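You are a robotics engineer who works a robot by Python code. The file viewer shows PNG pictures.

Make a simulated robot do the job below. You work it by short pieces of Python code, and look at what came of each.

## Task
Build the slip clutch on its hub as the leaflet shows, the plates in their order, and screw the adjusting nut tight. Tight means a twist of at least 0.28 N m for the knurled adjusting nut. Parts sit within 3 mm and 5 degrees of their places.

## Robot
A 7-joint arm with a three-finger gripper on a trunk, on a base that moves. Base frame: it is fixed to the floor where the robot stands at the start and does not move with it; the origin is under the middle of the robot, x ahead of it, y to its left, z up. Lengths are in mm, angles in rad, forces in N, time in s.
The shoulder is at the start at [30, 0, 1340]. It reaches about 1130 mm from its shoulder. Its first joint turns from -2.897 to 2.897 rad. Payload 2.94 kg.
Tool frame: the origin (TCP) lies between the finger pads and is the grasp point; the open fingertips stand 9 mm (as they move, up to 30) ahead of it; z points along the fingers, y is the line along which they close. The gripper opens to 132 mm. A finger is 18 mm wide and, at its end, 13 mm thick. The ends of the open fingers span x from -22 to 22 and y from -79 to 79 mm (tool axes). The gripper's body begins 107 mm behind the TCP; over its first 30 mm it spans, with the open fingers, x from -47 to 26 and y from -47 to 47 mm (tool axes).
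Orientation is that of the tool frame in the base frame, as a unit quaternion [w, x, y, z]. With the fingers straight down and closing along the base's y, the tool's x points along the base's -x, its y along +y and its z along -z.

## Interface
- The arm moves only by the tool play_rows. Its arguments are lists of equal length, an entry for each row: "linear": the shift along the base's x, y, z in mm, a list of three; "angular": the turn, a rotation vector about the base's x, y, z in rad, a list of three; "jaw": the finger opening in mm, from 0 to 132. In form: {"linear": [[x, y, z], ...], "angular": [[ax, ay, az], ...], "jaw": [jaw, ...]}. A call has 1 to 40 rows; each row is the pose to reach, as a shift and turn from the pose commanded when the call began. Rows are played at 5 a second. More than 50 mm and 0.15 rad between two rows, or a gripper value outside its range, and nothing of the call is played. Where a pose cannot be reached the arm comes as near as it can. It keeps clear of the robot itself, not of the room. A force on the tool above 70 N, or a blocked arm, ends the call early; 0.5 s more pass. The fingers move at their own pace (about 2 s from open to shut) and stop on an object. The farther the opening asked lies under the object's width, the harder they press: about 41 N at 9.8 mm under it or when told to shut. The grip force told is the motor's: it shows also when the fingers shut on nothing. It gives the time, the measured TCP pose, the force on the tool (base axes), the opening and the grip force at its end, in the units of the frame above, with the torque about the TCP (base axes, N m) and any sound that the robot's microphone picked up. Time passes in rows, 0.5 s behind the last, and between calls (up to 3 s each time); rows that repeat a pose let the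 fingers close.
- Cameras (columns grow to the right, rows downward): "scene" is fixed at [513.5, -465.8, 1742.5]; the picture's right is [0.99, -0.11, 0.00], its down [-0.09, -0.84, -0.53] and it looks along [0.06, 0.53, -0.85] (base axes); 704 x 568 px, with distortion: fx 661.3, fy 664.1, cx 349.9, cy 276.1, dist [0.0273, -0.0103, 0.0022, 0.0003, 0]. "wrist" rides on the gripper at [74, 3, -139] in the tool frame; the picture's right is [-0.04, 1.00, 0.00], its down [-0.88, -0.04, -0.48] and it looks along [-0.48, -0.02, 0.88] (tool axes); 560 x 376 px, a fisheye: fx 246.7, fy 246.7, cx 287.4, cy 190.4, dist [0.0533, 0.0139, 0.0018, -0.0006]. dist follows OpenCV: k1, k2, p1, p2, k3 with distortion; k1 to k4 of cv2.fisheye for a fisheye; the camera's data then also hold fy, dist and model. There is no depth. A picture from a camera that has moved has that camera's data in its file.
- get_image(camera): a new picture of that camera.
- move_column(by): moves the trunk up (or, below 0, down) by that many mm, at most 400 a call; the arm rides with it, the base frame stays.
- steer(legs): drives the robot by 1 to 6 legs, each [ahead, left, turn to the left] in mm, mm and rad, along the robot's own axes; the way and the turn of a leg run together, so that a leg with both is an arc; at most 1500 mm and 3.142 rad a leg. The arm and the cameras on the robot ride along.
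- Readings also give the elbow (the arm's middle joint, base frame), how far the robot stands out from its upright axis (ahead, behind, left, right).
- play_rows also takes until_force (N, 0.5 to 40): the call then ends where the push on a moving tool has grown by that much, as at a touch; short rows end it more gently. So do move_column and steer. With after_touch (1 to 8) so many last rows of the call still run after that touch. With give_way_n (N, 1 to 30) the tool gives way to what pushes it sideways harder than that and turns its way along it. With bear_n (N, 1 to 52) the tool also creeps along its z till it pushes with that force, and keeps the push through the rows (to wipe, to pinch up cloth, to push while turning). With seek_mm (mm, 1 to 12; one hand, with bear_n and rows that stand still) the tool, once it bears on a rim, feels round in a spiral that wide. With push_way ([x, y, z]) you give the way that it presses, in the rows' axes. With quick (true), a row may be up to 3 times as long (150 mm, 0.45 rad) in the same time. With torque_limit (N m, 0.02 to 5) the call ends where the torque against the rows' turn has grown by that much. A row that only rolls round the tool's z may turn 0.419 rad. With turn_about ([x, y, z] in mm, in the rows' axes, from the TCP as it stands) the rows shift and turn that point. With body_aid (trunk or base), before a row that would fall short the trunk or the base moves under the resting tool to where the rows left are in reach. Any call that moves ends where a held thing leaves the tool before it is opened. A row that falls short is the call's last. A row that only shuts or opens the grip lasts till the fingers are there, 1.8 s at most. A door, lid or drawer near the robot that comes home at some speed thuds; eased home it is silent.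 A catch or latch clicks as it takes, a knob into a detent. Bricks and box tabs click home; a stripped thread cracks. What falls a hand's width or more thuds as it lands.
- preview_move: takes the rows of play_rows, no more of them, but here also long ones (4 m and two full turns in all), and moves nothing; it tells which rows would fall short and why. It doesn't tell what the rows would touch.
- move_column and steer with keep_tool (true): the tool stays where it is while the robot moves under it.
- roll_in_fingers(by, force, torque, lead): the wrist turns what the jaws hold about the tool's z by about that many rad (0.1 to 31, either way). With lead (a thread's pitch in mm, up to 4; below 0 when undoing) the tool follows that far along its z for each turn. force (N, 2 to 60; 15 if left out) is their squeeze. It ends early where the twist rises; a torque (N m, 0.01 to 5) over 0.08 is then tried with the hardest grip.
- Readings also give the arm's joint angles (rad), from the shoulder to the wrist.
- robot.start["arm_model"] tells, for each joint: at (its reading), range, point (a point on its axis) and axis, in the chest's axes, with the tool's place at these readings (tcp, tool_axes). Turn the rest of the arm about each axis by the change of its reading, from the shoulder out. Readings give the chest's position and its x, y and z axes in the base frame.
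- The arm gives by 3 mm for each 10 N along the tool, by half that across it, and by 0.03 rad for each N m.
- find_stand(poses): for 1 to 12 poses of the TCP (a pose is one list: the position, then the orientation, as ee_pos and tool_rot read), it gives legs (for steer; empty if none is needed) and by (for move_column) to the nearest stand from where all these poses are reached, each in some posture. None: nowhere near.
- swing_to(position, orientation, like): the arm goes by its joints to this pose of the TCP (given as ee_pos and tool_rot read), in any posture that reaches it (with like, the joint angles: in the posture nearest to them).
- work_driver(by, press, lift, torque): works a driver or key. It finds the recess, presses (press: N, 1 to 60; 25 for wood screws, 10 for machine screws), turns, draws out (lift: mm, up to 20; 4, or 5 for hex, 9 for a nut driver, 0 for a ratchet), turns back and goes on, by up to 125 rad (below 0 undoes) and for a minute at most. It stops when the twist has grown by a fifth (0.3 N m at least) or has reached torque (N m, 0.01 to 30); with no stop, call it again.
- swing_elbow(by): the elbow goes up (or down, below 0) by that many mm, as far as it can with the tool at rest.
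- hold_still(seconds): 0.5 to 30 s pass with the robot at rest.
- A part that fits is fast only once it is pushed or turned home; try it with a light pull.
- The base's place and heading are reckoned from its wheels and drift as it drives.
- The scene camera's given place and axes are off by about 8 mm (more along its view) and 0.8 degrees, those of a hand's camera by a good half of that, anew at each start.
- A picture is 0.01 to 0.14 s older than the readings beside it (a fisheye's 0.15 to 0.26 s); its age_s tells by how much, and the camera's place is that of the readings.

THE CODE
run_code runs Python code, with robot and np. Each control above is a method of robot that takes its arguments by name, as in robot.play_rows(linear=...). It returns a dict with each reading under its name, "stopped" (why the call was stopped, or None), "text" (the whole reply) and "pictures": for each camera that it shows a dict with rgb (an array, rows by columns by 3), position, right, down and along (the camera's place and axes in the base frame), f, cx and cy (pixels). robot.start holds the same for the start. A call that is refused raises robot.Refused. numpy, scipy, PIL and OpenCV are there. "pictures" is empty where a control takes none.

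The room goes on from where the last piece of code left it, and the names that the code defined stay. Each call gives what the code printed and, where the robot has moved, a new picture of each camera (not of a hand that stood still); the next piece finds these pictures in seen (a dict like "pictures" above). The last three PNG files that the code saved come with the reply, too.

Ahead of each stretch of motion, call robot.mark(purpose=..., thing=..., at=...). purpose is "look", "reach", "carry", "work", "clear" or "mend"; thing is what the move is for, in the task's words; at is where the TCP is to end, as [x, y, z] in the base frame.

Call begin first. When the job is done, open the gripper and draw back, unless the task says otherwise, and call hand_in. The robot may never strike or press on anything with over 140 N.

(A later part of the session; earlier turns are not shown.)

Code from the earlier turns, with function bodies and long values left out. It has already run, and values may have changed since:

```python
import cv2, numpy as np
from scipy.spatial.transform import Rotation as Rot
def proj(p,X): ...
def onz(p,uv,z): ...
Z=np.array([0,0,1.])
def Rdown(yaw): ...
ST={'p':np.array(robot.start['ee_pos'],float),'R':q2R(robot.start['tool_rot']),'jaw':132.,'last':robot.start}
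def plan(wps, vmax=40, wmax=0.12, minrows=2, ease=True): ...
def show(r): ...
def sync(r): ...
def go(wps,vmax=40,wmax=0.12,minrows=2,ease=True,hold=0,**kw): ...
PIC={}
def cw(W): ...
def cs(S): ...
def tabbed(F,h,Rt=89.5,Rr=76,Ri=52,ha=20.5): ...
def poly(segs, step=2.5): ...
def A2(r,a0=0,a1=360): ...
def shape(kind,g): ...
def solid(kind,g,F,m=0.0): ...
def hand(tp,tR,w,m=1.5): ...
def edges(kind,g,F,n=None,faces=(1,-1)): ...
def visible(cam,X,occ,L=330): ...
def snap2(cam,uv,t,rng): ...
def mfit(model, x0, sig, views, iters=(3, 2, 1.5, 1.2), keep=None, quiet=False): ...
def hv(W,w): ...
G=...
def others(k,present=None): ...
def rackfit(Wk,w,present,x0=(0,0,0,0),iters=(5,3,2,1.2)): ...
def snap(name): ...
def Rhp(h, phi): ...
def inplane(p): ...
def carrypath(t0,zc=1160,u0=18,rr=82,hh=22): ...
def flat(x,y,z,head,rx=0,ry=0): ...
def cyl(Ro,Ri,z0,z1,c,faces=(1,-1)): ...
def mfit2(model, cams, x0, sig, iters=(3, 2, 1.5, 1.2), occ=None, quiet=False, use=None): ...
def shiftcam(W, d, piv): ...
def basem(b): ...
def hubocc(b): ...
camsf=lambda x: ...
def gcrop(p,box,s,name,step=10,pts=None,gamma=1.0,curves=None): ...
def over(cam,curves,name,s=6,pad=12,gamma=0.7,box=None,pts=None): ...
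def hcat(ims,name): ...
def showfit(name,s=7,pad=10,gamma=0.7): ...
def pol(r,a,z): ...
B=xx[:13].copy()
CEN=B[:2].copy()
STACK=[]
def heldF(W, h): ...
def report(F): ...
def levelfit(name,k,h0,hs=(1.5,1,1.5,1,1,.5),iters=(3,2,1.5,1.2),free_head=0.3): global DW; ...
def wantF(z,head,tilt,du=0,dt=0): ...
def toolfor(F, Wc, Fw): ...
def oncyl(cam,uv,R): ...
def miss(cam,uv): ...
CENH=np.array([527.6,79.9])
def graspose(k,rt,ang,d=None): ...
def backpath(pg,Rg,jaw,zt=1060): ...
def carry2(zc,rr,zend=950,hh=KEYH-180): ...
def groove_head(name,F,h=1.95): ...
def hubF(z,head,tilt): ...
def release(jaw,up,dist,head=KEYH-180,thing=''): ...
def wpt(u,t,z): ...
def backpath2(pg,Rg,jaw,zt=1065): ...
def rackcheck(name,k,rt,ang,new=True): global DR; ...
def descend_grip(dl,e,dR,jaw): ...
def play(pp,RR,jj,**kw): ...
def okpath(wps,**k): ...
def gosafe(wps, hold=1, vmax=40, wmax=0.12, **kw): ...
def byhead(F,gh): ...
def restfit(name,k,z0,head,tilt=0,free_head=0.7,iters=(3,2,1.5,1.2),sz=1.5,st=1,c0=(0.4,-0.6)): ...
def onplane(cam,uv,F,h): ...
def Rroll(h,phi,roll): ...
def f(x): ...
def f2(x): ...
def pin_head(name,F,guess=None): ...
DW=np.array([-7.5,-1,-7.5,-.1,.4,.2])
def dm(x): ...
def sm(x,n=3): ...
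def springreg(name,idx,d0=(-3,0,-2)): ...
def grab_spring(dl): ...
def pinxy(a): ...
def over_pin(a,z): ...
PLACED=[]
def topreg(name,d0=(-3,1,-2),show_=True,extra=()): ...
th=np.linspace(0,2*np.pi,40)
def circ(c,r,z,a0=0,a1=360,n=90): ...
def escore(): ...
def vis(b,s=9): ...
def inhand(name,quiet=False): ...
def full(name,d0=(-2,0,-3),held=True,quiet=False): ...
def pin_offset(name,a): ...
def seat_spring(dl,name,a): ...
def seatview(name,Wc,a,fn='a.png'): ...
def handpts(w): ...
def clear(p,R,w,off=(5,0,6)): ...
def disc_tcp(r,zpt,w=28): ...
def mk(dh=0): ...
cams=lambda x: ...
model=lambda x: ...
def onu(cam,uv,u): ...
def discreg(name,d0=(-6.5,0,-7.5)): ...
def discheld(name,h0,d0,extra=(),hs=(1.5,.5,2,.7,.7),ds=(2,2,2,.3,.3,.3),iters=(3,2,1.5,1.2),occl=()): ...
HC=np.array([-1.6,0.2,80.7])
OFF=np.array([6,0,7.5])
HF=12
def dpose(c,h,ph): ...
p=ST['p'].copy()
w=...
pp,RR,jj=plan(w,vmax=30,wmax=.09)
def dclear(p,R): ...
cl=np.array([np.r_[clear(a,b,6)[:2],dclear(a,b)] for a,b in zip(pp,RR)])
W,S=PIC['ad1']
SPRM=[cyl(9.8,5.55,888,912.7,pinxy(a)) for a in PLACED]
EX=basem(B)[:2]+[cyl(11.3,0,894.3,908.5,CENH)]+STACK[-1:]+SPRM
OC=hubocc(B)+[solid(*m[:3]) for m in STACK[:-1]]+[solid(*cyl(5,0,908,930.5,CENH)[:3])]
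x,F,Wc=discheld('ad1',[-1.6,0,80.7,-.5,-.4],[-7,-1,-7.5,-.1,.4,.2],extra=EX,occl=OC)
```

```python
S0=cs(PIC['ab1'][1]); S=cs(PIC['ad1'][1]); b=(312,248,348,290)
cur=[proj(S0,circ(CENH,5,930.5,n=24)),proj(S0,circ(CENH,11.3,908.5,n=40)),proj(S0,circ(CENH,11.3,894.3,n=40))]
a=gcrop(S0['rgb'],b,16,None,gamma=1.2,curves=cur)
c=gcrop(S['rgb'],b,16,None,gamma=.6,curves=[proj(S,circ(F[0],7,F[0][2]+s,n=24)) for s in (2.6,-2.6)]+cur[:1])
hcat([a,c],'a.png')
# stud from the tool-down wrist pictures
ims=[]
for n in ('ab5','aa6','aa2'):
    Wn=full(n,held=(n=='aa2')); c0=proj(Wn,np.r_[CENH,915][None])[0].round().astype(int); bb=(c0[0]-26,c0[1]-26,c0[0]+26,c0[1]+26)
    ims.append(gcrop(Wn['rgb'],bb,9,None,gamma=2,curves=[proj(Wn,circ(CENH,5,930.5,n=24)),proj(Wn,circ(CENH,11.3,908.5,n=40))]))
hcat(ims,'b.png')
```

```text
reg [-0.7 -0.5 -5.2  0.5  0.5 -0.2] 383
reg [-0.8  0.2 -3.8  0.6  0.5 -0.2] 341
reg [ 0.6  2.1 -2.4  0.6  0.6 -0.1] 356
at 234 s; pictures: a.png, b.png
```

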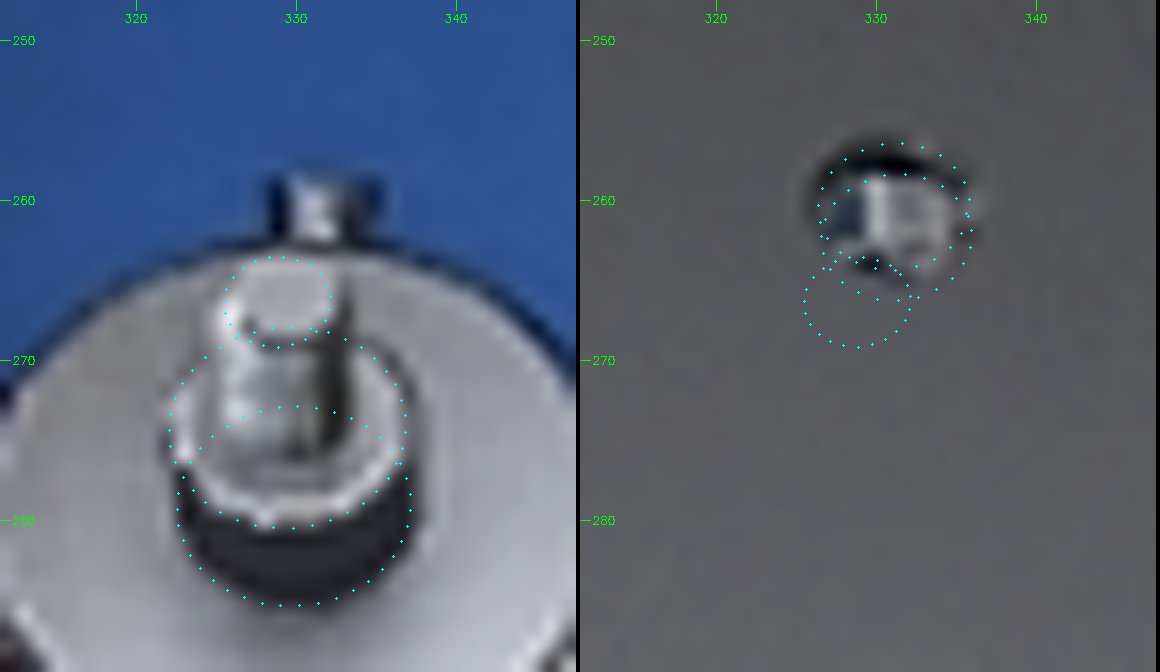

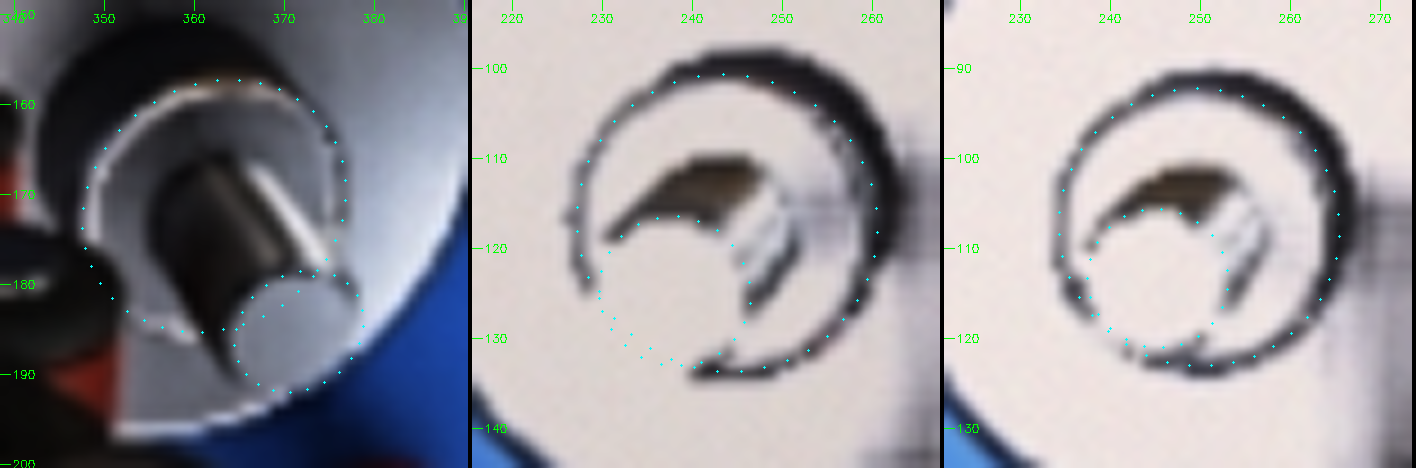

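```python
STUD=np.array([528.1,80.2])
def level_to(F,Wc,c,gain=1.0):
    n=F[1][:,2]; ax=np.cross(n,Z); dR=Rot.from_rotvec(ax*gain).as_matrix()
    tp=np.array(c)+dR@(Wc['tp']-F[0]); return ST['p']+(tp-Wc['tp']),dR@ST['R']
pn,Rn=level_to(F,Wc,np.r_[STUD+[.3,0],936.5],.9); print(pn-ST['p'])
r=go([(pn,Rn,0)],vmax=4,wmax=.02,hold=1,until_force=4)
snap('ad2')
x,F,Wc=discheld('ad2',x[6:11],x[:6],extra=EX,occl=OC); showfit('a.png',s=5)
print('offset',(STUD-F[0][:2]).round(1), Wc['tp'].round(1))
S=cs(PIC['ad2'][1]); gcrop(S['rgb'],b,16,'b.png',gamma=.6,curves=[proj(S,circ(F[0],7,F[0][2]+s,n=24)) for s in (2.6,-2.6)]+[proj(S,circ(STUD,5,930.5,n=24))])
```

```text
[-3.407 -0.779 -8.627]
t 235.6 pos [453.5, 61.8, 943.2] F [-0.2, -0.3, -6.3] T [-0.13, 0.48, 0.02] w 5.9 g 40.9 stop None
   q [0.248, 0.698, 1.485, 1.143, -0.468, -1.789, -1.653] cmd-meas [-1.9 -1.  -0.1] [-0.35  0.35 -0.13]
   > joints allow a turn about the tool's z of: [4.712, -1.396]
mfit [-6.3 -0.2 -7.1 -0.1  1.2 -0.1 -3.2  1.7 83.5 -1.6 -0.1 68.   7.2  5.4] 
  sd [0.1 0.2 0.1 0.1 0.1 0.2 0.1 0.1 0.2 0.1 0.1 0.1 0.2 0.1] med px 0.24 n 1079
centre [528.3  80.9 936.9] normal [ 0.001 -0.003  1.   ]
offset [-0.2 -0.7] [447.3  60.4 936.3]
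at 236 s; pictures: scene, wrist, a.png, b.png
```

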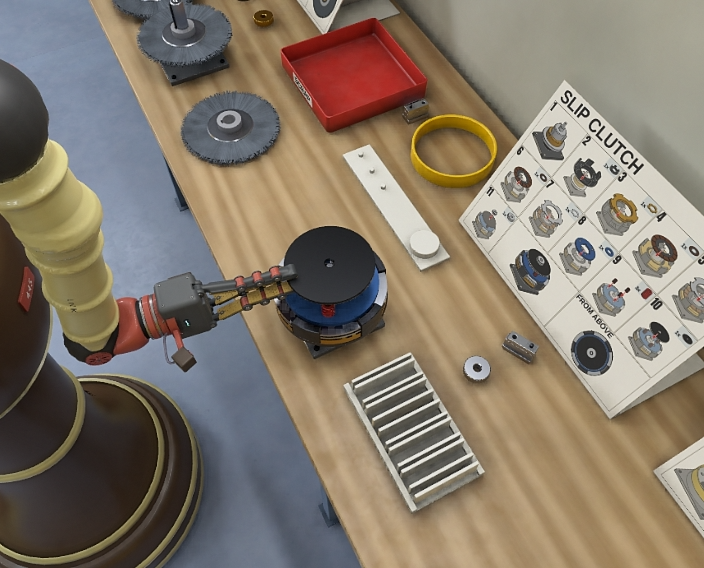

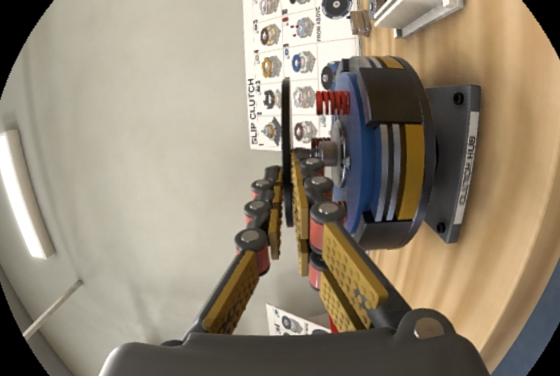

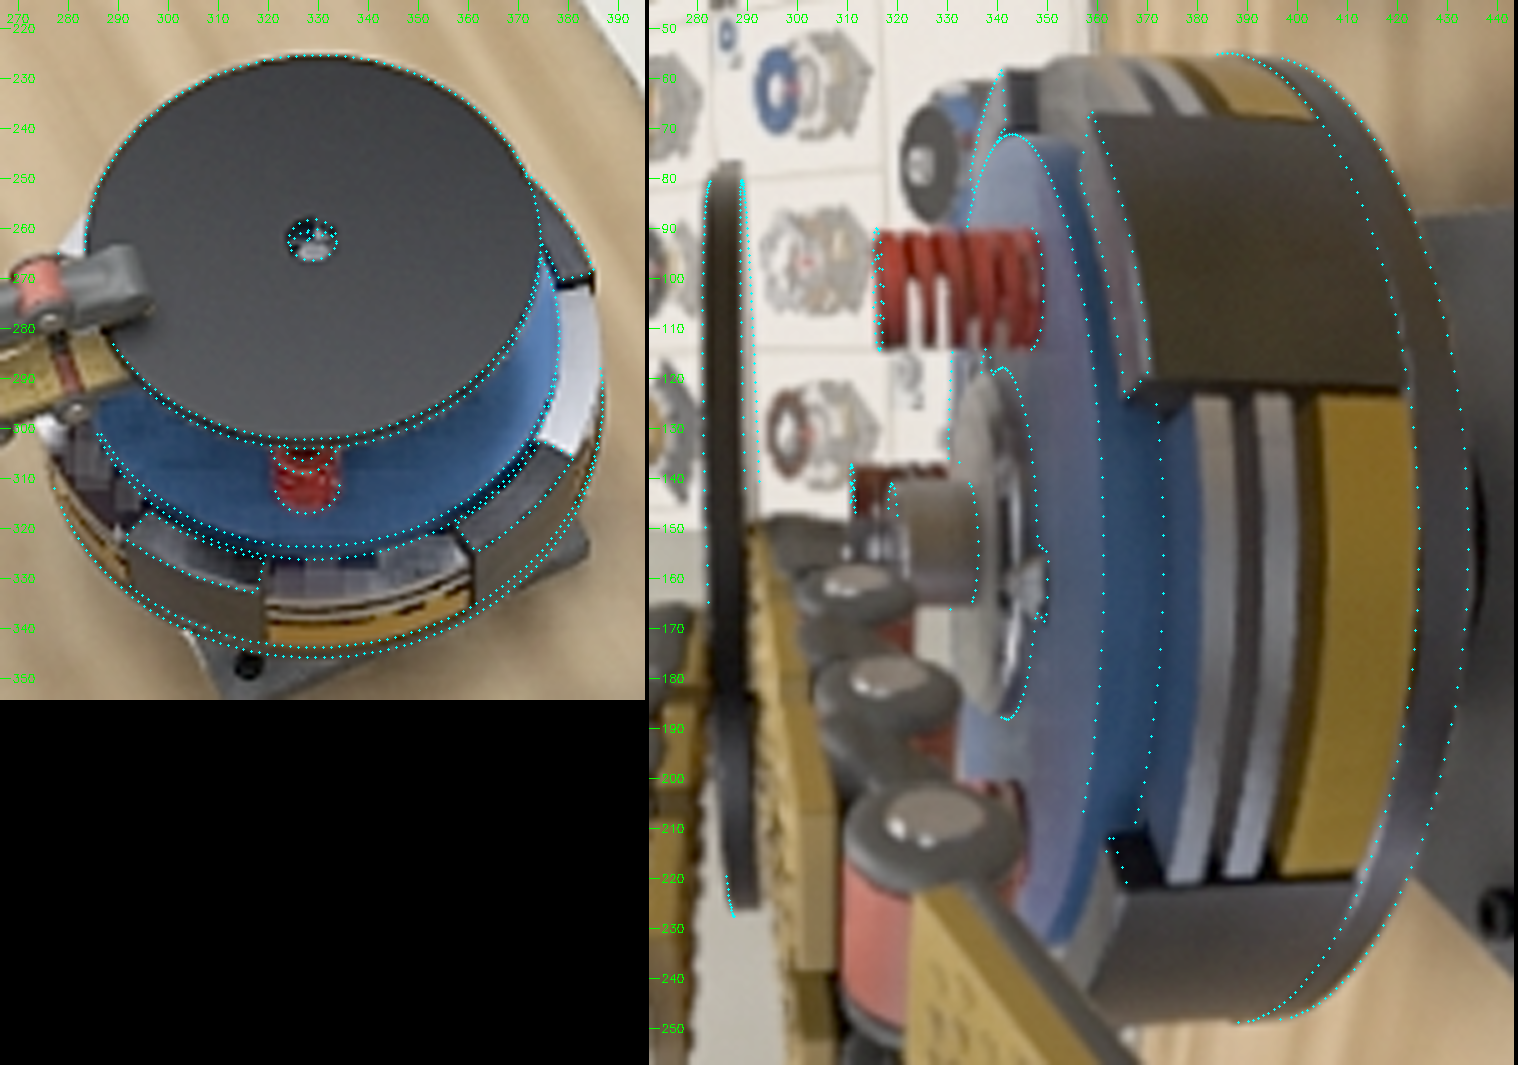

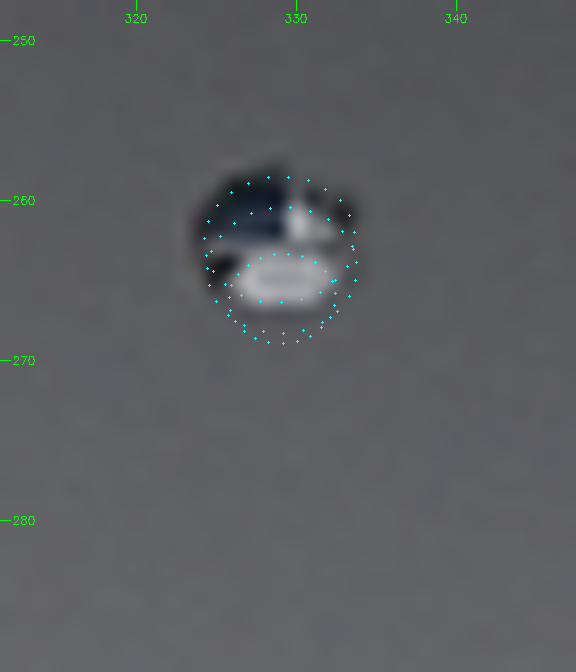

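```python
p=ST['p']+np.array([0.3,-.4,0]); z0=ST['last']['ee_pos'][2]
r=go([(p-Z*3,None,0),(p-Z*25,None,0)],vmax=4,until_force=4)
print('sank',z0-r['ee_pos'][2])
snap('ad3')
x,F,Wc=discheld('ad3',x[6:11],x[:6],extra=EX,occl=OC); showfit('a.png',s=5)
print('offset',(STUD-F[0][:2]).round(1), Wc['tp'].round(1))
```

```text
t 237.7 pos [452.4, 61.2, 926.2] F [1.3, 2.4, -6.5] T [-0.16, 0.51, 0.17] w 5.9 g 40.5 stop stopped in row 8: the force on the tool changed by as much as was asked; the commanded pose now lies on the row's line, as far along as the tool got
   q [0.251, 0.759, 1.478, 1.091, -0.476, -1.787, -1.655] cmd-meas [-0.5 -0.8 -8.1] [-0.37  0.05 -0.3 ]
   > joints allow a turn about the tool's z of: [4.712, -1.396]
   > stopped in row 8: the force on the tool changed by as much as was asked; the commanded pose now lies on the row's line, as far along as the tool got
sank 17.0
mfit [-5.2 -0.5 -7.2 -0.2  0.7 -0.1 -2.2  1.7 82.9 -1.6  0.1 67.9  6.6  5.3] 
  sd [0.2 0.3 0.1 0.1 0.1 0.2 0.1 0.1 0.2 0.1 0.1 0.1 0.2 0.1] med px 0.26 n 939
centre [527.8  81.  918.6] normal [-0.003 -0.003  1.   ]
offset [ 0.3 -0.8] [447.2  61.3 917.7]
at 238 s; pictures: scene, wrist, a.png
```

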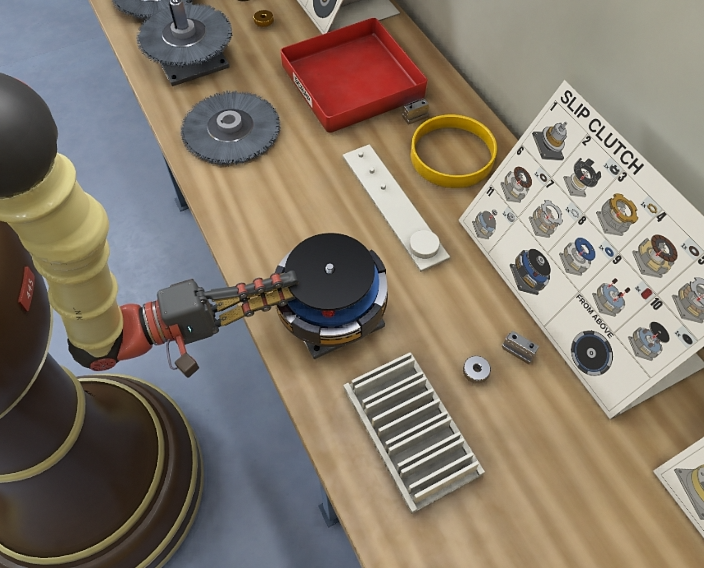

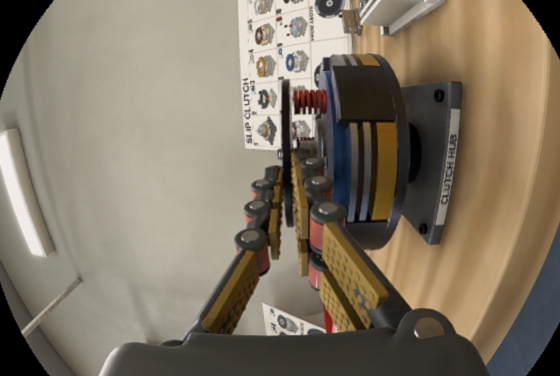

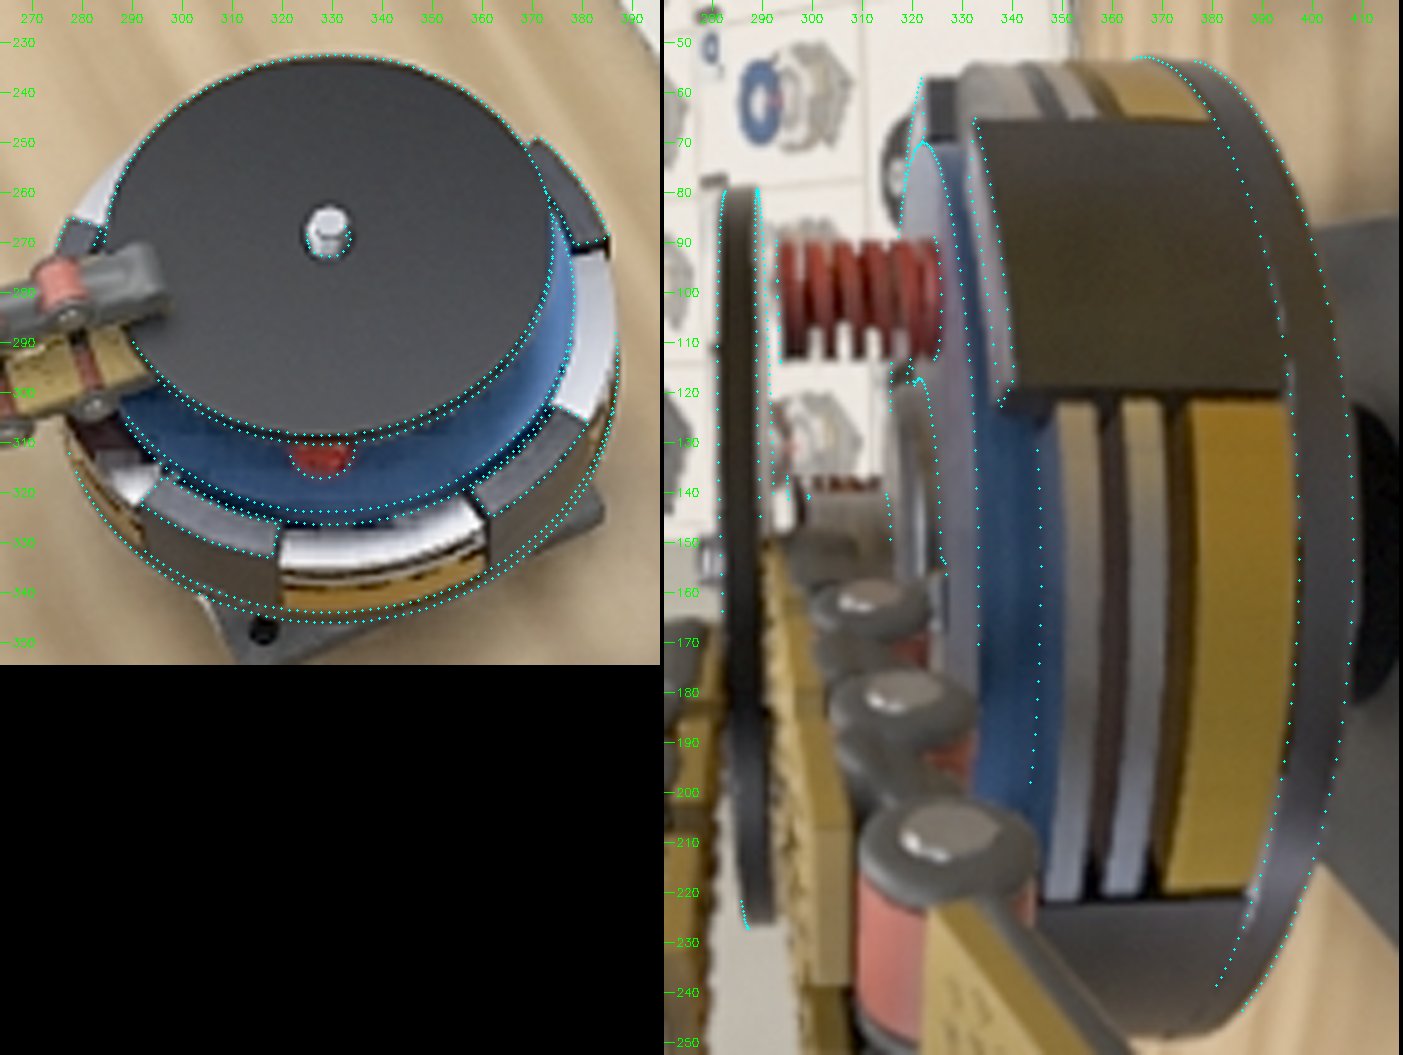

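```python
p=ST['p']+np.array([0.3,.6,0]); z0=ST['last']['ee_pos'][2]
r=go([(p-Z*1,None,0),(p-Z*5.5,None,0)],vmax=2,until_force=6)
print('sank',z0-r['ee_pos'][2])
snap('ad4')
x,F,Wc=discheld('ad4',x[6:11],x[:6],extra=EX,occl=OC); showfit('a.png',s=5)
print('offset',(STUD-F[0][:2]).round(1), Wc['tp'].round(1))
```

```text
t 239.4 pos [454.8, 61.2, 922.4] F [0.7, 1.0, -0.8] T [0.02, 0.33, 0.08] w 5.9 g 40.6 stop stopped in row 5: the force on the tool changed by as much as was asked; the commanded pose now lies on the row's line, as far along as the tool got
   q [0.25, 0.782, 1.475, 1.07, -0.473, -1.796, -1.653] cmd-meas [-2.1  0.6 -1.7] [-0.06  0.57  0.12]
   > joints allow a turn about the tool's z of: [4.712, -1.396]
   > stopped in row 5: the force on the tool changed by as much as was asked; the commanded pose now lies on the row's line, as far along as the tool got
sank 3.800000000000068
mfit [-6.1  1.4 -7.5 -0.1  0.8 -0.  -2.3  1.6 82.6 -1.5  0.  67.9  6.7  5.3] 
  sd [0.3 0.3 0.1 0.1 0.1 0.2 0.2 0.1 0.3 0.1 0.1 0.1 0.3 0.1] med px 0.27 n 930
centre [528.2  80.8 916. ] normal [-0.011 -0.007  1.   ]
offset [-0.1 -0.6] [447.9  61.2 914.4]
at 239 s; pictures: scene, wrist, a.png
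```

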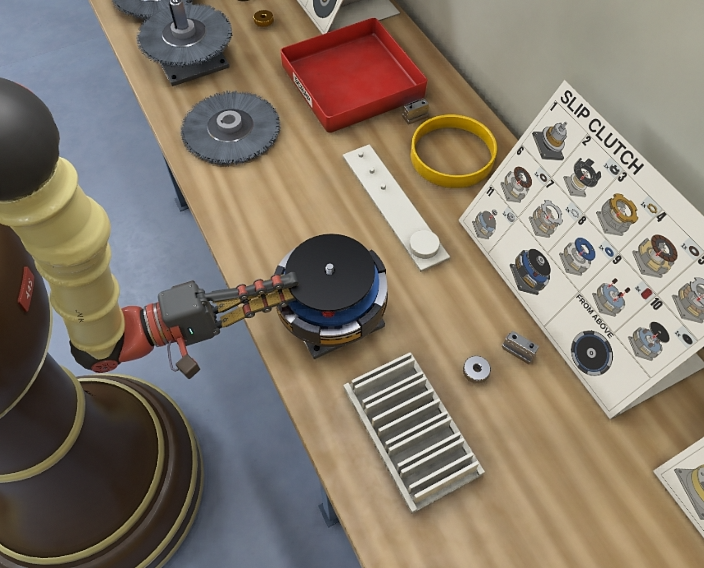

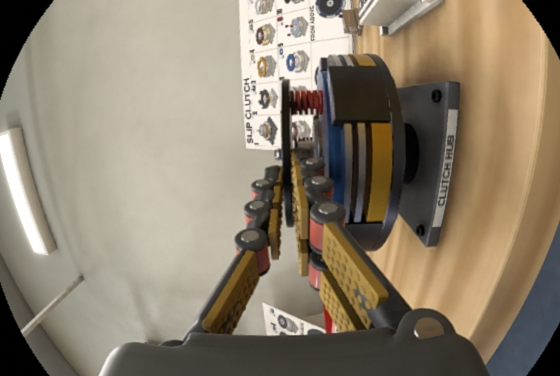

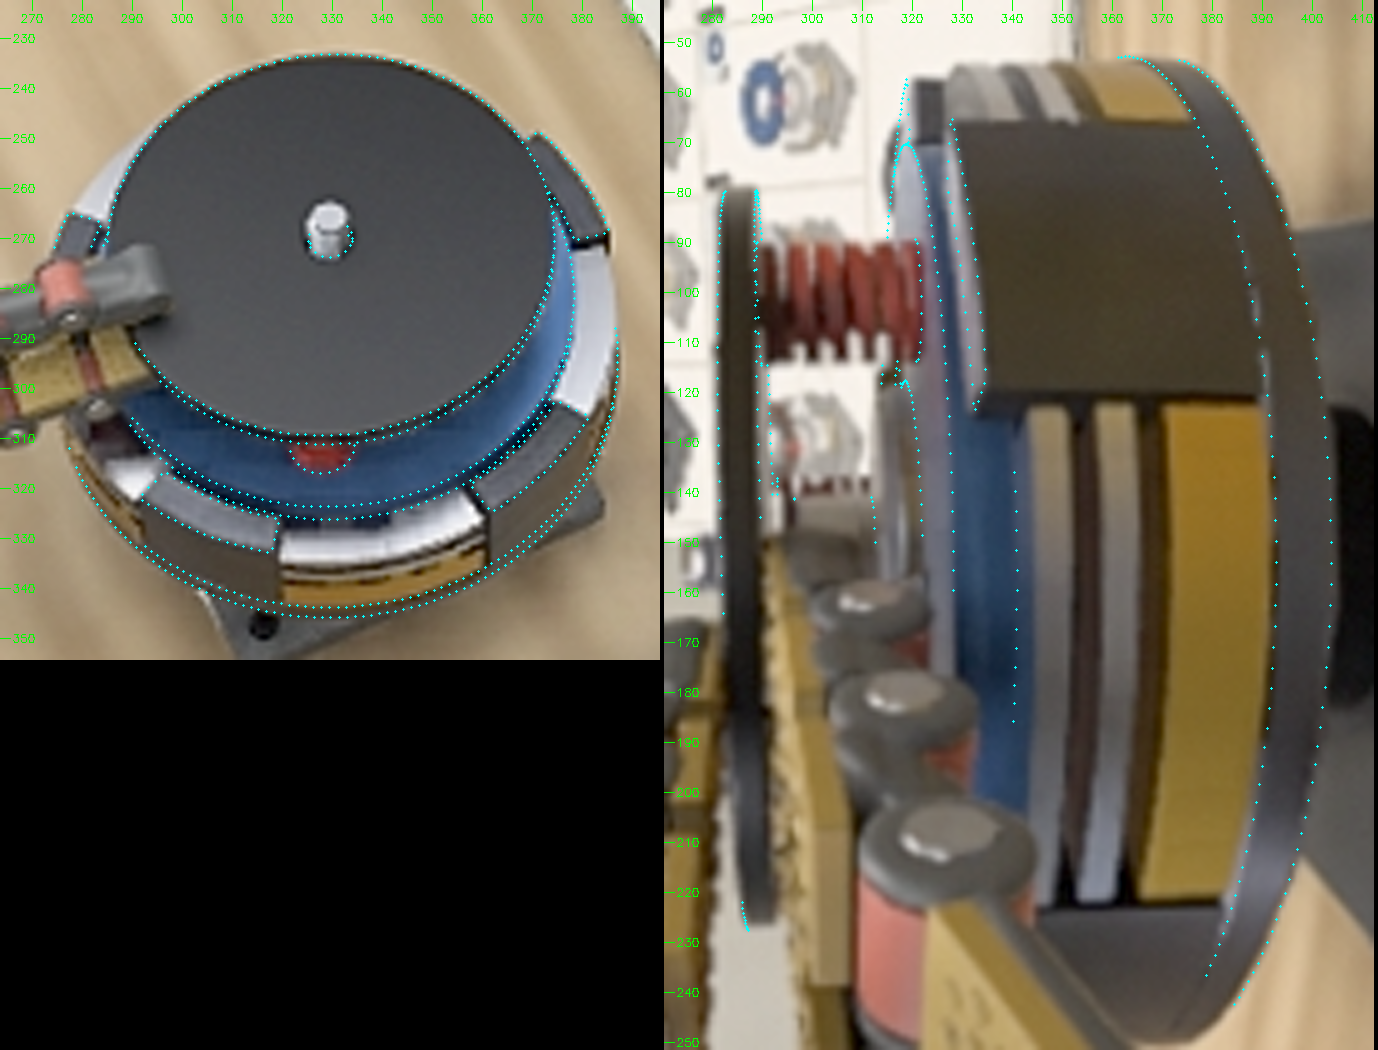

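```python
r=release(13,0.7,42,head=HF,thing='black disc')
snap('ad5'); W,S=PIC['ad5']
gcrop(W['rgb'],(240,30,420,260),5,'a.png',gamma=.7)
gcrop(S['rgb'],(440,320,560,400),9,'b.png',gamma=.9)
```

```text
t 243.3 pos [412.5, 51.9, 923.3] F [0.0, -0.3, 0.0] T [0.01, -0.05, 0.0] w 12.8 g 0.1 stop None
   q [0.325, 0.799, 1.464, 1.159, -0.557, -1.859, -1.717] cmd-meas [ 1.2  0.6 -0.2] [ 0.23 -0.61  0.18]
   > joints allow a turn about the tool's z of: [4.712, -1.222]
at 243 s; pictures: scene, wrist, a.png, b.png
```

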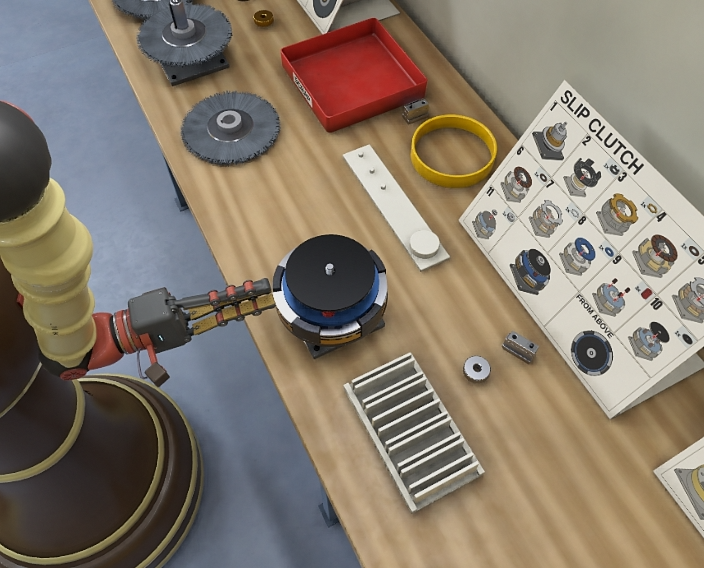

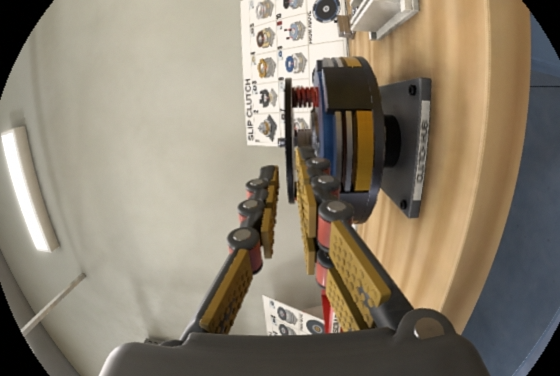

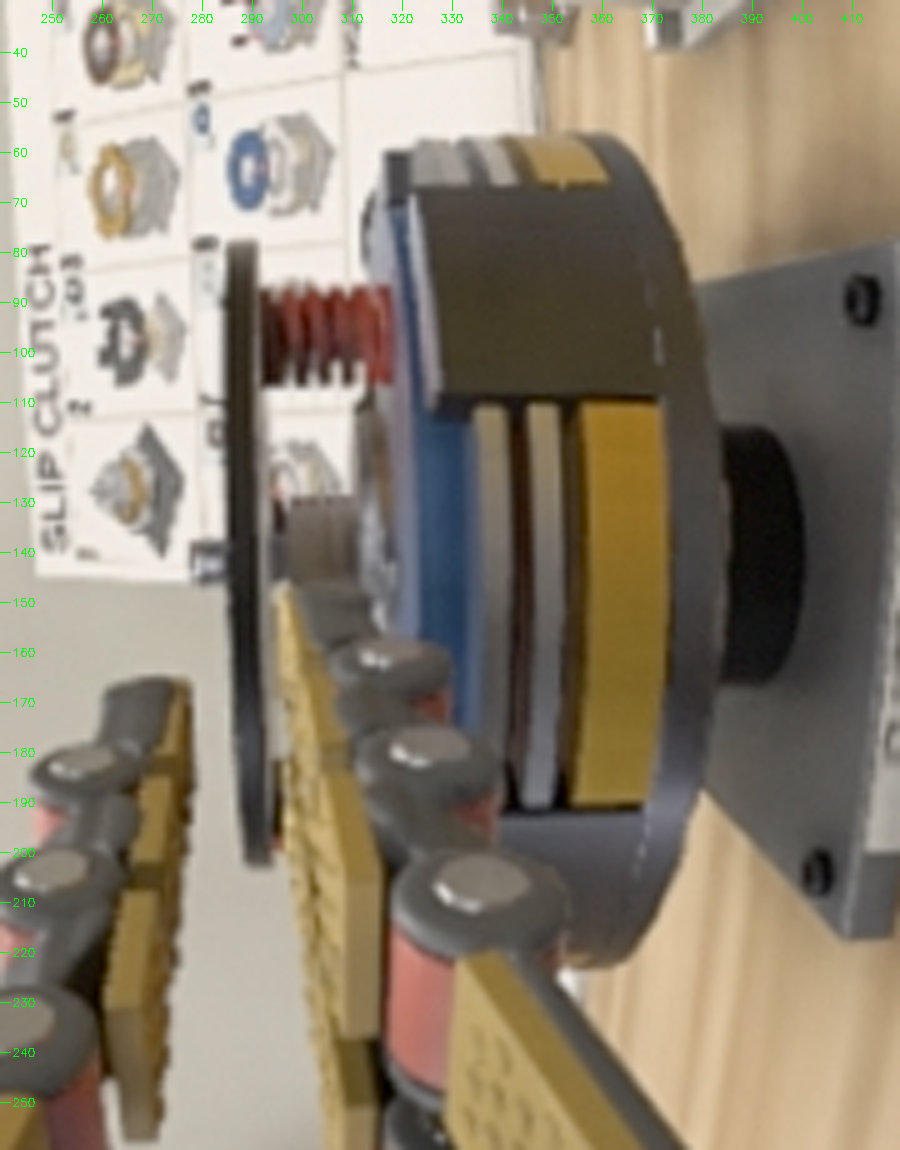

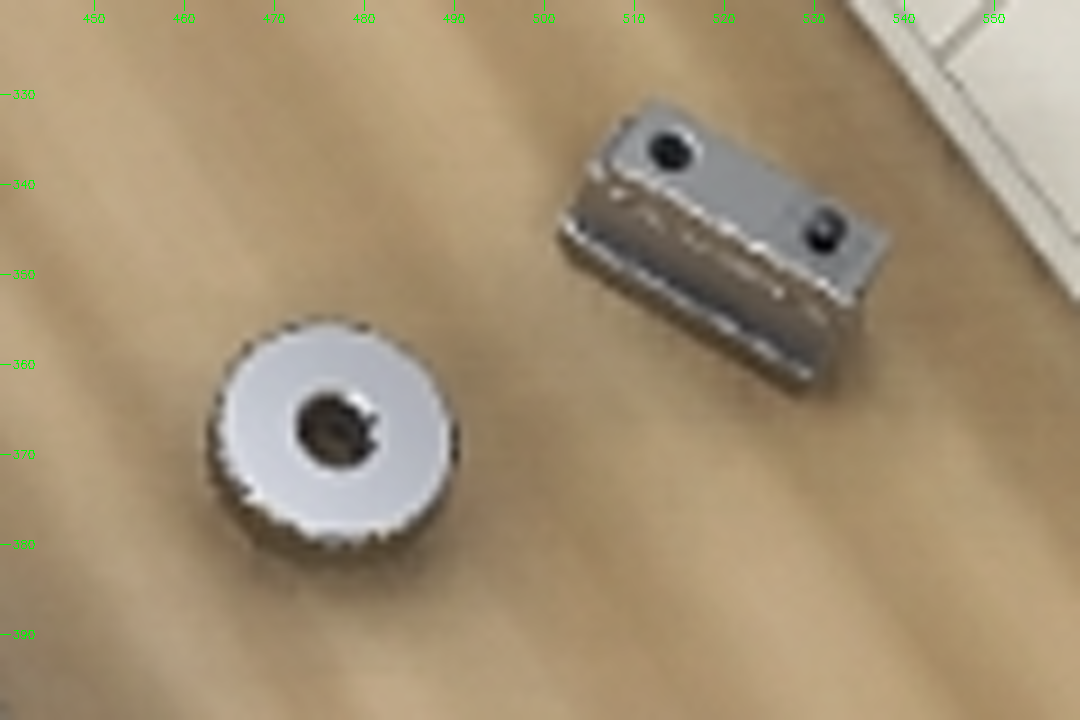

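```python
S=cs(PIC['ad5'][1]); PLACED_=list(PLACED)
Wn=[full(n,held=h) for n,h in (('z7',False),('z3',True))]
cams=lambda x:[S]+[shiftcam(w_,np.r_[x[6:9],0,0,0],w_['tp']) for w_ in Wn]
x=mfit2(lambda x:[cyl(x[2],x[3],x[4]-x[5],x[4],x[:2])],cams,[743,-53.7,20.5,6,808,12,0,0,0],[3,3,2,1,3,3,.7,.7,.7],iters=(3,2,1.5,1.2)); showfit('a.png',s=12)
NUT=x[:6].copy()
def pose(p,R): 
    q=Rot.from_matrix(R).as_quat(); return [float(v) for v in np.r_[p,q[3],q[:3]]]
for yaw in (90,70):
    print(robot.find_stand(poses=[pose([745,-54,833],Rdown(yaw)),pose([745,-54,900],Rdown(yaw)),pose([530,80,950],Rdown(yaw))])['text'])
for uv,z in [((503,344),800),((529,362),800),((506,338),815),((411,355),820),((484,473),820),((613,417),796),((460,221),796)]:
    print(uv,(onz(S,uv,z)[0]-np.r_[NUT[:2],0]).round())
print(ST['last']['text'])
```

```text
reg [-2.8 -0.2 -5.2  0.3  0.5 -0.1] 344
reg [-1.3  0.1 -3.   0.1  0.5  0.2] 320
mfit [742.9 -53.3  19.9   6.6 806.9  14.5  -0.7  -0.6  -0.5] 
  sd [0.3 0.5 0.1 0.1 1.  0.6 0.5 0.5 0.6] med px 0.21 n 208
legs: [[150.0, 0.0, 0.0]]
by: -100.0
legs: [[150.0, 0.0, 0.0]]
by: -100.0
(503, 344) [ 52.  38. 800.]
(529, 362) [ 85.   3. 800.]
(506, 338) [ 54.  41. 815.]
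(411, 355) [-100.   26.  820.]
(484, 473) [ -26. -164.  820.]
(613, 417) [189. -96. 796.]
(460, 221) [ 32. 290. 796.]
clock: 243.3
ee_pos: [412.5, 51.9, 923.3]
tool_rot: [0.561, -0.538, 0.436, -0.454]
contact_force: [0.0, -0.3, 0.0]
wrist_torque: [0.01, -0.05, 0.0]
gripper_width: 12.8
grip_force: 0.1
joint angles: [0.325, 0.799, 1.464, 1.159, -0.557, -1.859, -1.717]
elbow: [216.9, -28.8, 1320.4]
joints allow a turn about the tool's z of: [4.712, -1.222]
trunk travel left (down, up): [-402.0, 138.0]
robot x, y, heading: [-98.4, 67.4, 0.001]
stands out: [547.0, 295.0, 277.0, 270.0]
chest position: [-95.8, 68.9, 1338.8]
chest axes: [[1.0, 0.0023, -0.0039], [-0.0023, 1.0, 0.0], [0.0039, 0.0, 1.0]]
at 243 s; pictures: scene, wrist, a.png
```

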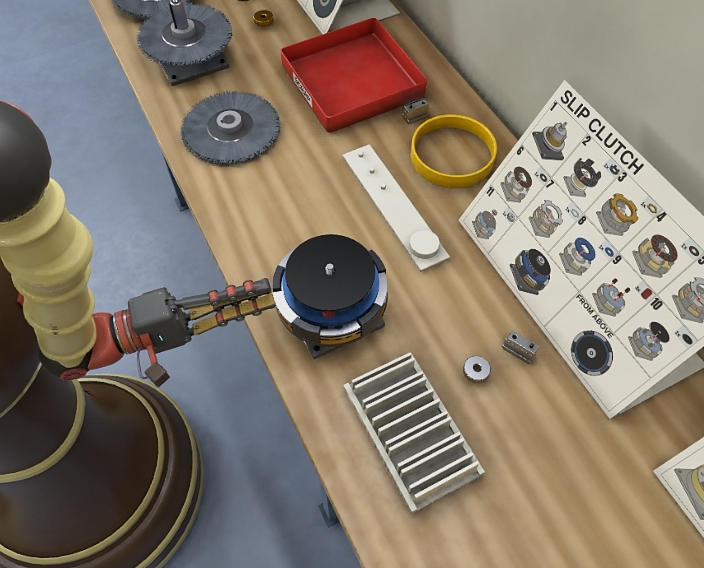

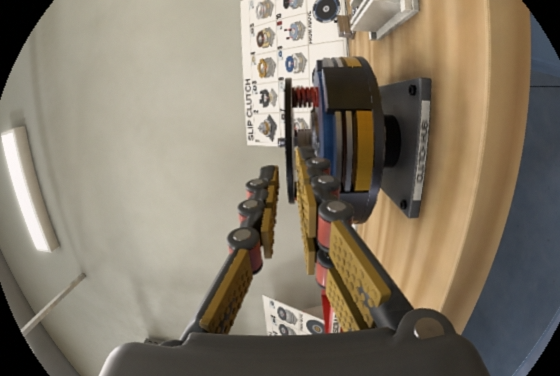

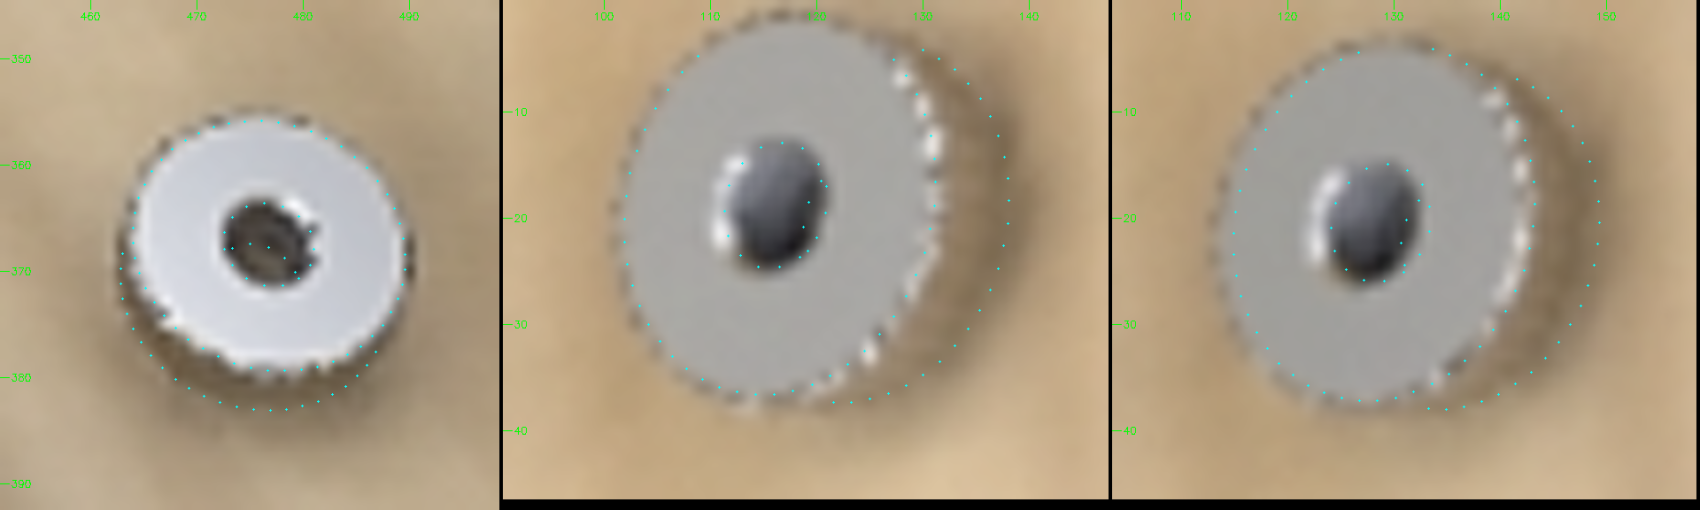

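```python
def clear2(p,R,w,off=(4,0,5)):
    X=p-np.array(off)+handpts(w)@R.T; rr=np.hypot(*(X[:,:2]-CEN).T)
    d=lambda r0,z0: np.where((rr<r0)|(X[:,2]<z0),np.maximum(rr-r0,X[:,2]-z0),np.hypot(rr-r0,X[:,2]-z0)).min()
    return min(d(91,889),d(68,919),d(7,931)),X[:,2].min()-795
SH=np.array([90,-30,0.]); RN=Rdown(84)
tg=np.r_[NUT[:2]+[2,-.5],885]-SH
def mk(dh=0):
    p2=np.array([448,26,1000.]);p3=np.array([518,0,1015.]);p4=np.array([590,-15,990.])
    return [(np.array([410,46,952.]),Rhp(10,9),18),(p2,Rhp(inplane(p2)+dh,30),30),(p3,Rhp(inplane(p3)+dh,55),42),(p4,Rhp(inplane(p4)+dh,77),52),(tg+[-12,1,45],Rhp(-6,88),56),(tg,RN,56)]
for dh in (0,-3,3,-6,6,9,12):
    print(dh,okpath(mk(dh),vmax=38,wmax=.115)[1][:200])
pp,RR,jj=plan(mk(0),vmax=38,wmax=.115); print(np.array([clear2(a,b,c) for a,b,c in zip(pp,RR,jj)]).round().T)
```

```text
0 every row is in reach
-3 would fall short: row 14, 15, 16, 17, 18, 19 (row 14: the arm can't take that pose from this posture; short by 22.0 mm and 0.105 rad; another posture of the arm reaches the last pose; with body_aid th
3 would fall short: row 13, 14, 15, 16, 17, 18 (row 13: the arm can't take that pose from this posture; short by 21.0 mm and 0.105 rad; another posture of the arm reaches the last pose; with body_aid th
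-6 would fall short: row 14, 15, 16, 17, 18, 19 (row 14: the arm can't take that pose from this posture; short by 21.0 mm and 0.105 rad; another posture of the arm reaches the last pose; with body_aid th
6 would fall short: row 14, 15, 16, 17, 18 (row 14: joint 5 at its end (1 is at the shoulder); short by 28.0 mm and 0.105 rad; another posture of the arm reaches the last pose; with body_aid the robot l
9 would fall short: row 14, 15, 16, 17, 18 (row 14: joint 5 at its end (1 is at the shoulder); short by 28.0 mm and 0.105 rad; another posture of the arm reaches the last pose; with body_aid the robot l
12 would fall short: row 14, 15, 16, 17, 18 (row 14: joint 5 at its end (1 is at the shoulder); short by 28.0 mm and 0.105 rad; another posture of the arm reaches the last pose; with body_aid the robot l
[[ 17.  26.  32.  33.  34.  36.  39.  41.  44.  47.  48.  46.  40.  33.  26.  27.  20.  19.  20.]
 [ 69. 103. 127. 139. 149. 157. 162. 165. 168. 171. 172. 170. 164. 157. 145. 120.  90.  67.  56.]]
at 243 s; pictures: scene, wrist
```

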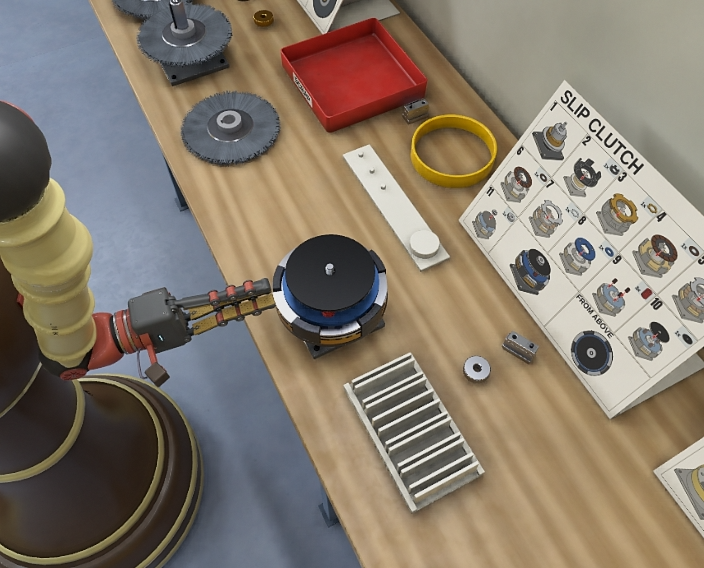

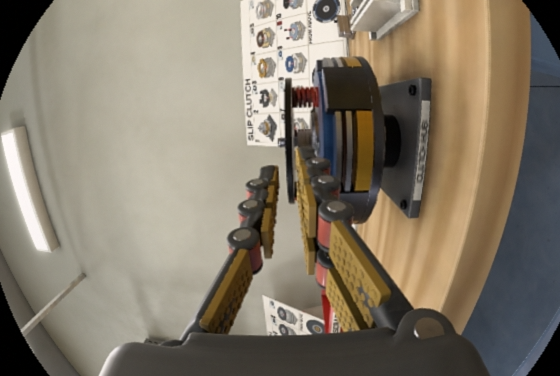

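```python
def mk(dh=0,var=0):
    if var==0: P=[(448,26,1000),(518,0,1015),(590,-15,990)]
    elif var==1: P=[(455,30,1010),(530,5,1045),(595,-15,1015)]
    elif var==2: P=[(455,40,1000),(540,20,1015),(605,-8,990)]
    p2,p3,p4=[np.array(a,float) for a in P]
    return [(np.array([410,46,952.]),Rhp(10,9),18),(p2,Rhp(inplane(p2)+dh,30),30),(p3,Rhp(inplane(p3)+dh,55),42),(p4,Rhp(inplane(p4)+dh,77),52),(tg+[-10,0,45],Rhp(-6,88),56),(tg,RN,56)]
for var in (0,1,2):
  for wm in (.115,.135):
    print(var,wm,[(dh,int(okpath(mk(dh,var),vmax=38*wm/.115,wmax=wm)[0])) for dh in (-6,-4,-2,-1,0,1,2,4)])
```

```text
0 0.115 [(-6, 0), (-4, 0), (-2, 0), (-1, 0), (0, 1), (1, 1), (2, 0), (4, 0)]
0 0.135 [(-6, 0), (-4, 0), (-2, 0), (-1, 1), (0, 1), (1, 1), (2, 1), (4, 0)]
1 0.115 [(-6, 0), (-4, 0), (-2, 0), (-1, 1), (0, 1), (1, 1), (2, 1), (4, 0)]
1 0.135 [(-6, 0), (-4, 0), (-2, 0), (-1, 0), (0, 1), (1, 1), (2, 0), (4, 0)]
2 0.115 [(-6, 0), (-4, 0), (-2, 0), (-1, 0), (0, 1), (1, 1), (2, 1), (4, 0)]
2 0.135 [(-6, 0), (-4, 0), (-2, 1), (-1, 1), (0, 1), (1, 1), (2, 1), (4, 0)]
at 243 s; pictures: scene, wrist
```

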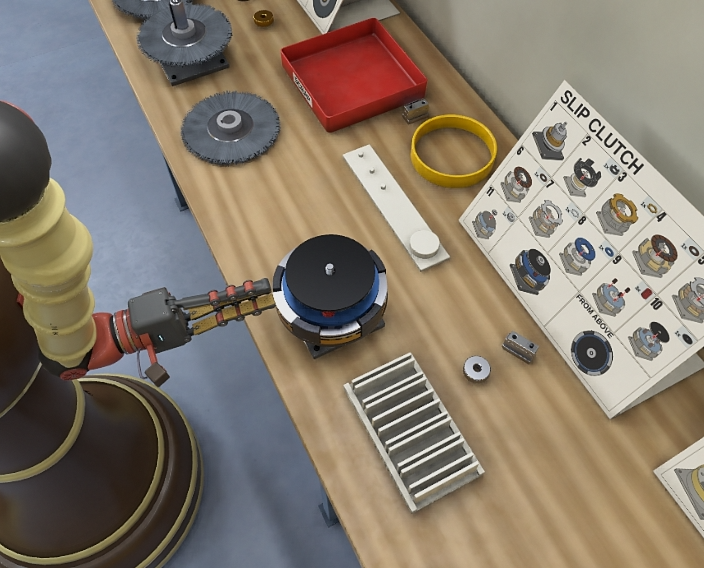

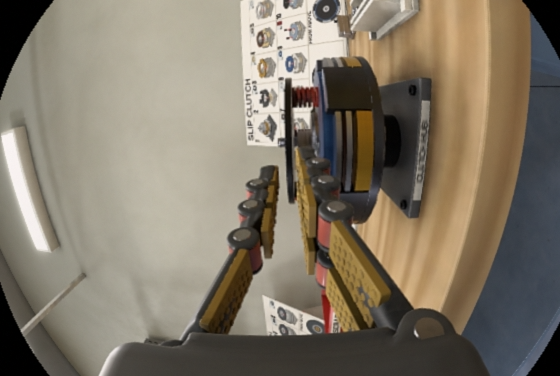

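```python
w=mk(0.3,2); kw=dict(vmax=38*.135/.115,wmax=.135)
pp,RR,jj=plan(w,**kw); cl=np.array([clear2(a,b,c) for a,b,c in zip(pp,RR,jj)]); print(cl.round().T); assert cl[:,0].min()>12 and okpath(w,**kw)[0]
robot.mark(purpose='reach',thing='knurled adjusting nut',at=[745,-54,830])
r=go(w,**kw)
assert not r['stopped'] and np.linalg.norm(np.array(r['ee_pos'])-tg)<5
r=robot.steer(legs=[[90,-30,0]]); show(r); sync(r); print(r['text'])
snap('ae1'); W,S=PIC['ae1']
gcrop(W['rgb'],(200,90,380,230),6,'a.png',gamma=.8)
```

```text
[[ 18.  28.  32.  31.  34.  38.  42.  45.  46.  46.  40.  32.  29.  20.  19.  20.]
 [ 72. 108. 132. 146. 156. 162. 166. 170. 171. 170. 164. 155. 133.  96.  69.  56.]]
t 247.1 pos [653.2, -23.6, 883.7] F [-0.7, -0.1, -0.2] T [-0.01, 0.03, -0.03] w 56.5 g 0.0 stop None
   q [0.131, 1.033, 0.433, 0.941, -0.003, 0.74, -1.59] cmd-meas [ 1.7 -0.2  1.3] [ 0.12 -0.82  0.  ]
   > joints allow a turn about the tool's z of: [4.538, -1.396]
t 249.0 pos [742.4, -51.3, 882.5] F [-0.4, 0.7, 0.3] T [-0.01, 0.0, -0.02] w 56.5 g 0.1 stop None
   q [0.131, 1.033, 0.433, 0.941, -0.003, 0.738, -1.59] cmd-meas [-87.5  27.5   2.5] [ 0.12 -0.82  0.  ]
clock: 249.0
ee_pos: [742.4, -51.3, 882.5]
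tool_rot: [-0.006, -0.669, 0.743, 0.004]
contact_force: [-0.4, 0.7, 0.3]
wrist_torque: [-0.01, 0.0, -0.02]
gripper_width: 56.5
grip_force: 0.1
joint angles: [0.131, 1.033, 0.433, 0.941, -0.003, 0.738, -1.59]
elbow: [432.2, -13.7, 1436.6]
trunk travel left (down, up): [-404.0, 136.0]
robot x, y, heading: [-12.5, 43.4, -0.001]
stands out: [816.0, 296.0, 277.0, 270.0]
chest position: [-3.7, 41.4, 1339.1]
chest axes: [[1.0, 0.0026, -0.0073], [-0.0026, 1.0, -0.0003], [0.0073, 0.0003, 1.0]]
at 249 s; pictures: scene, wrist, a.png
```

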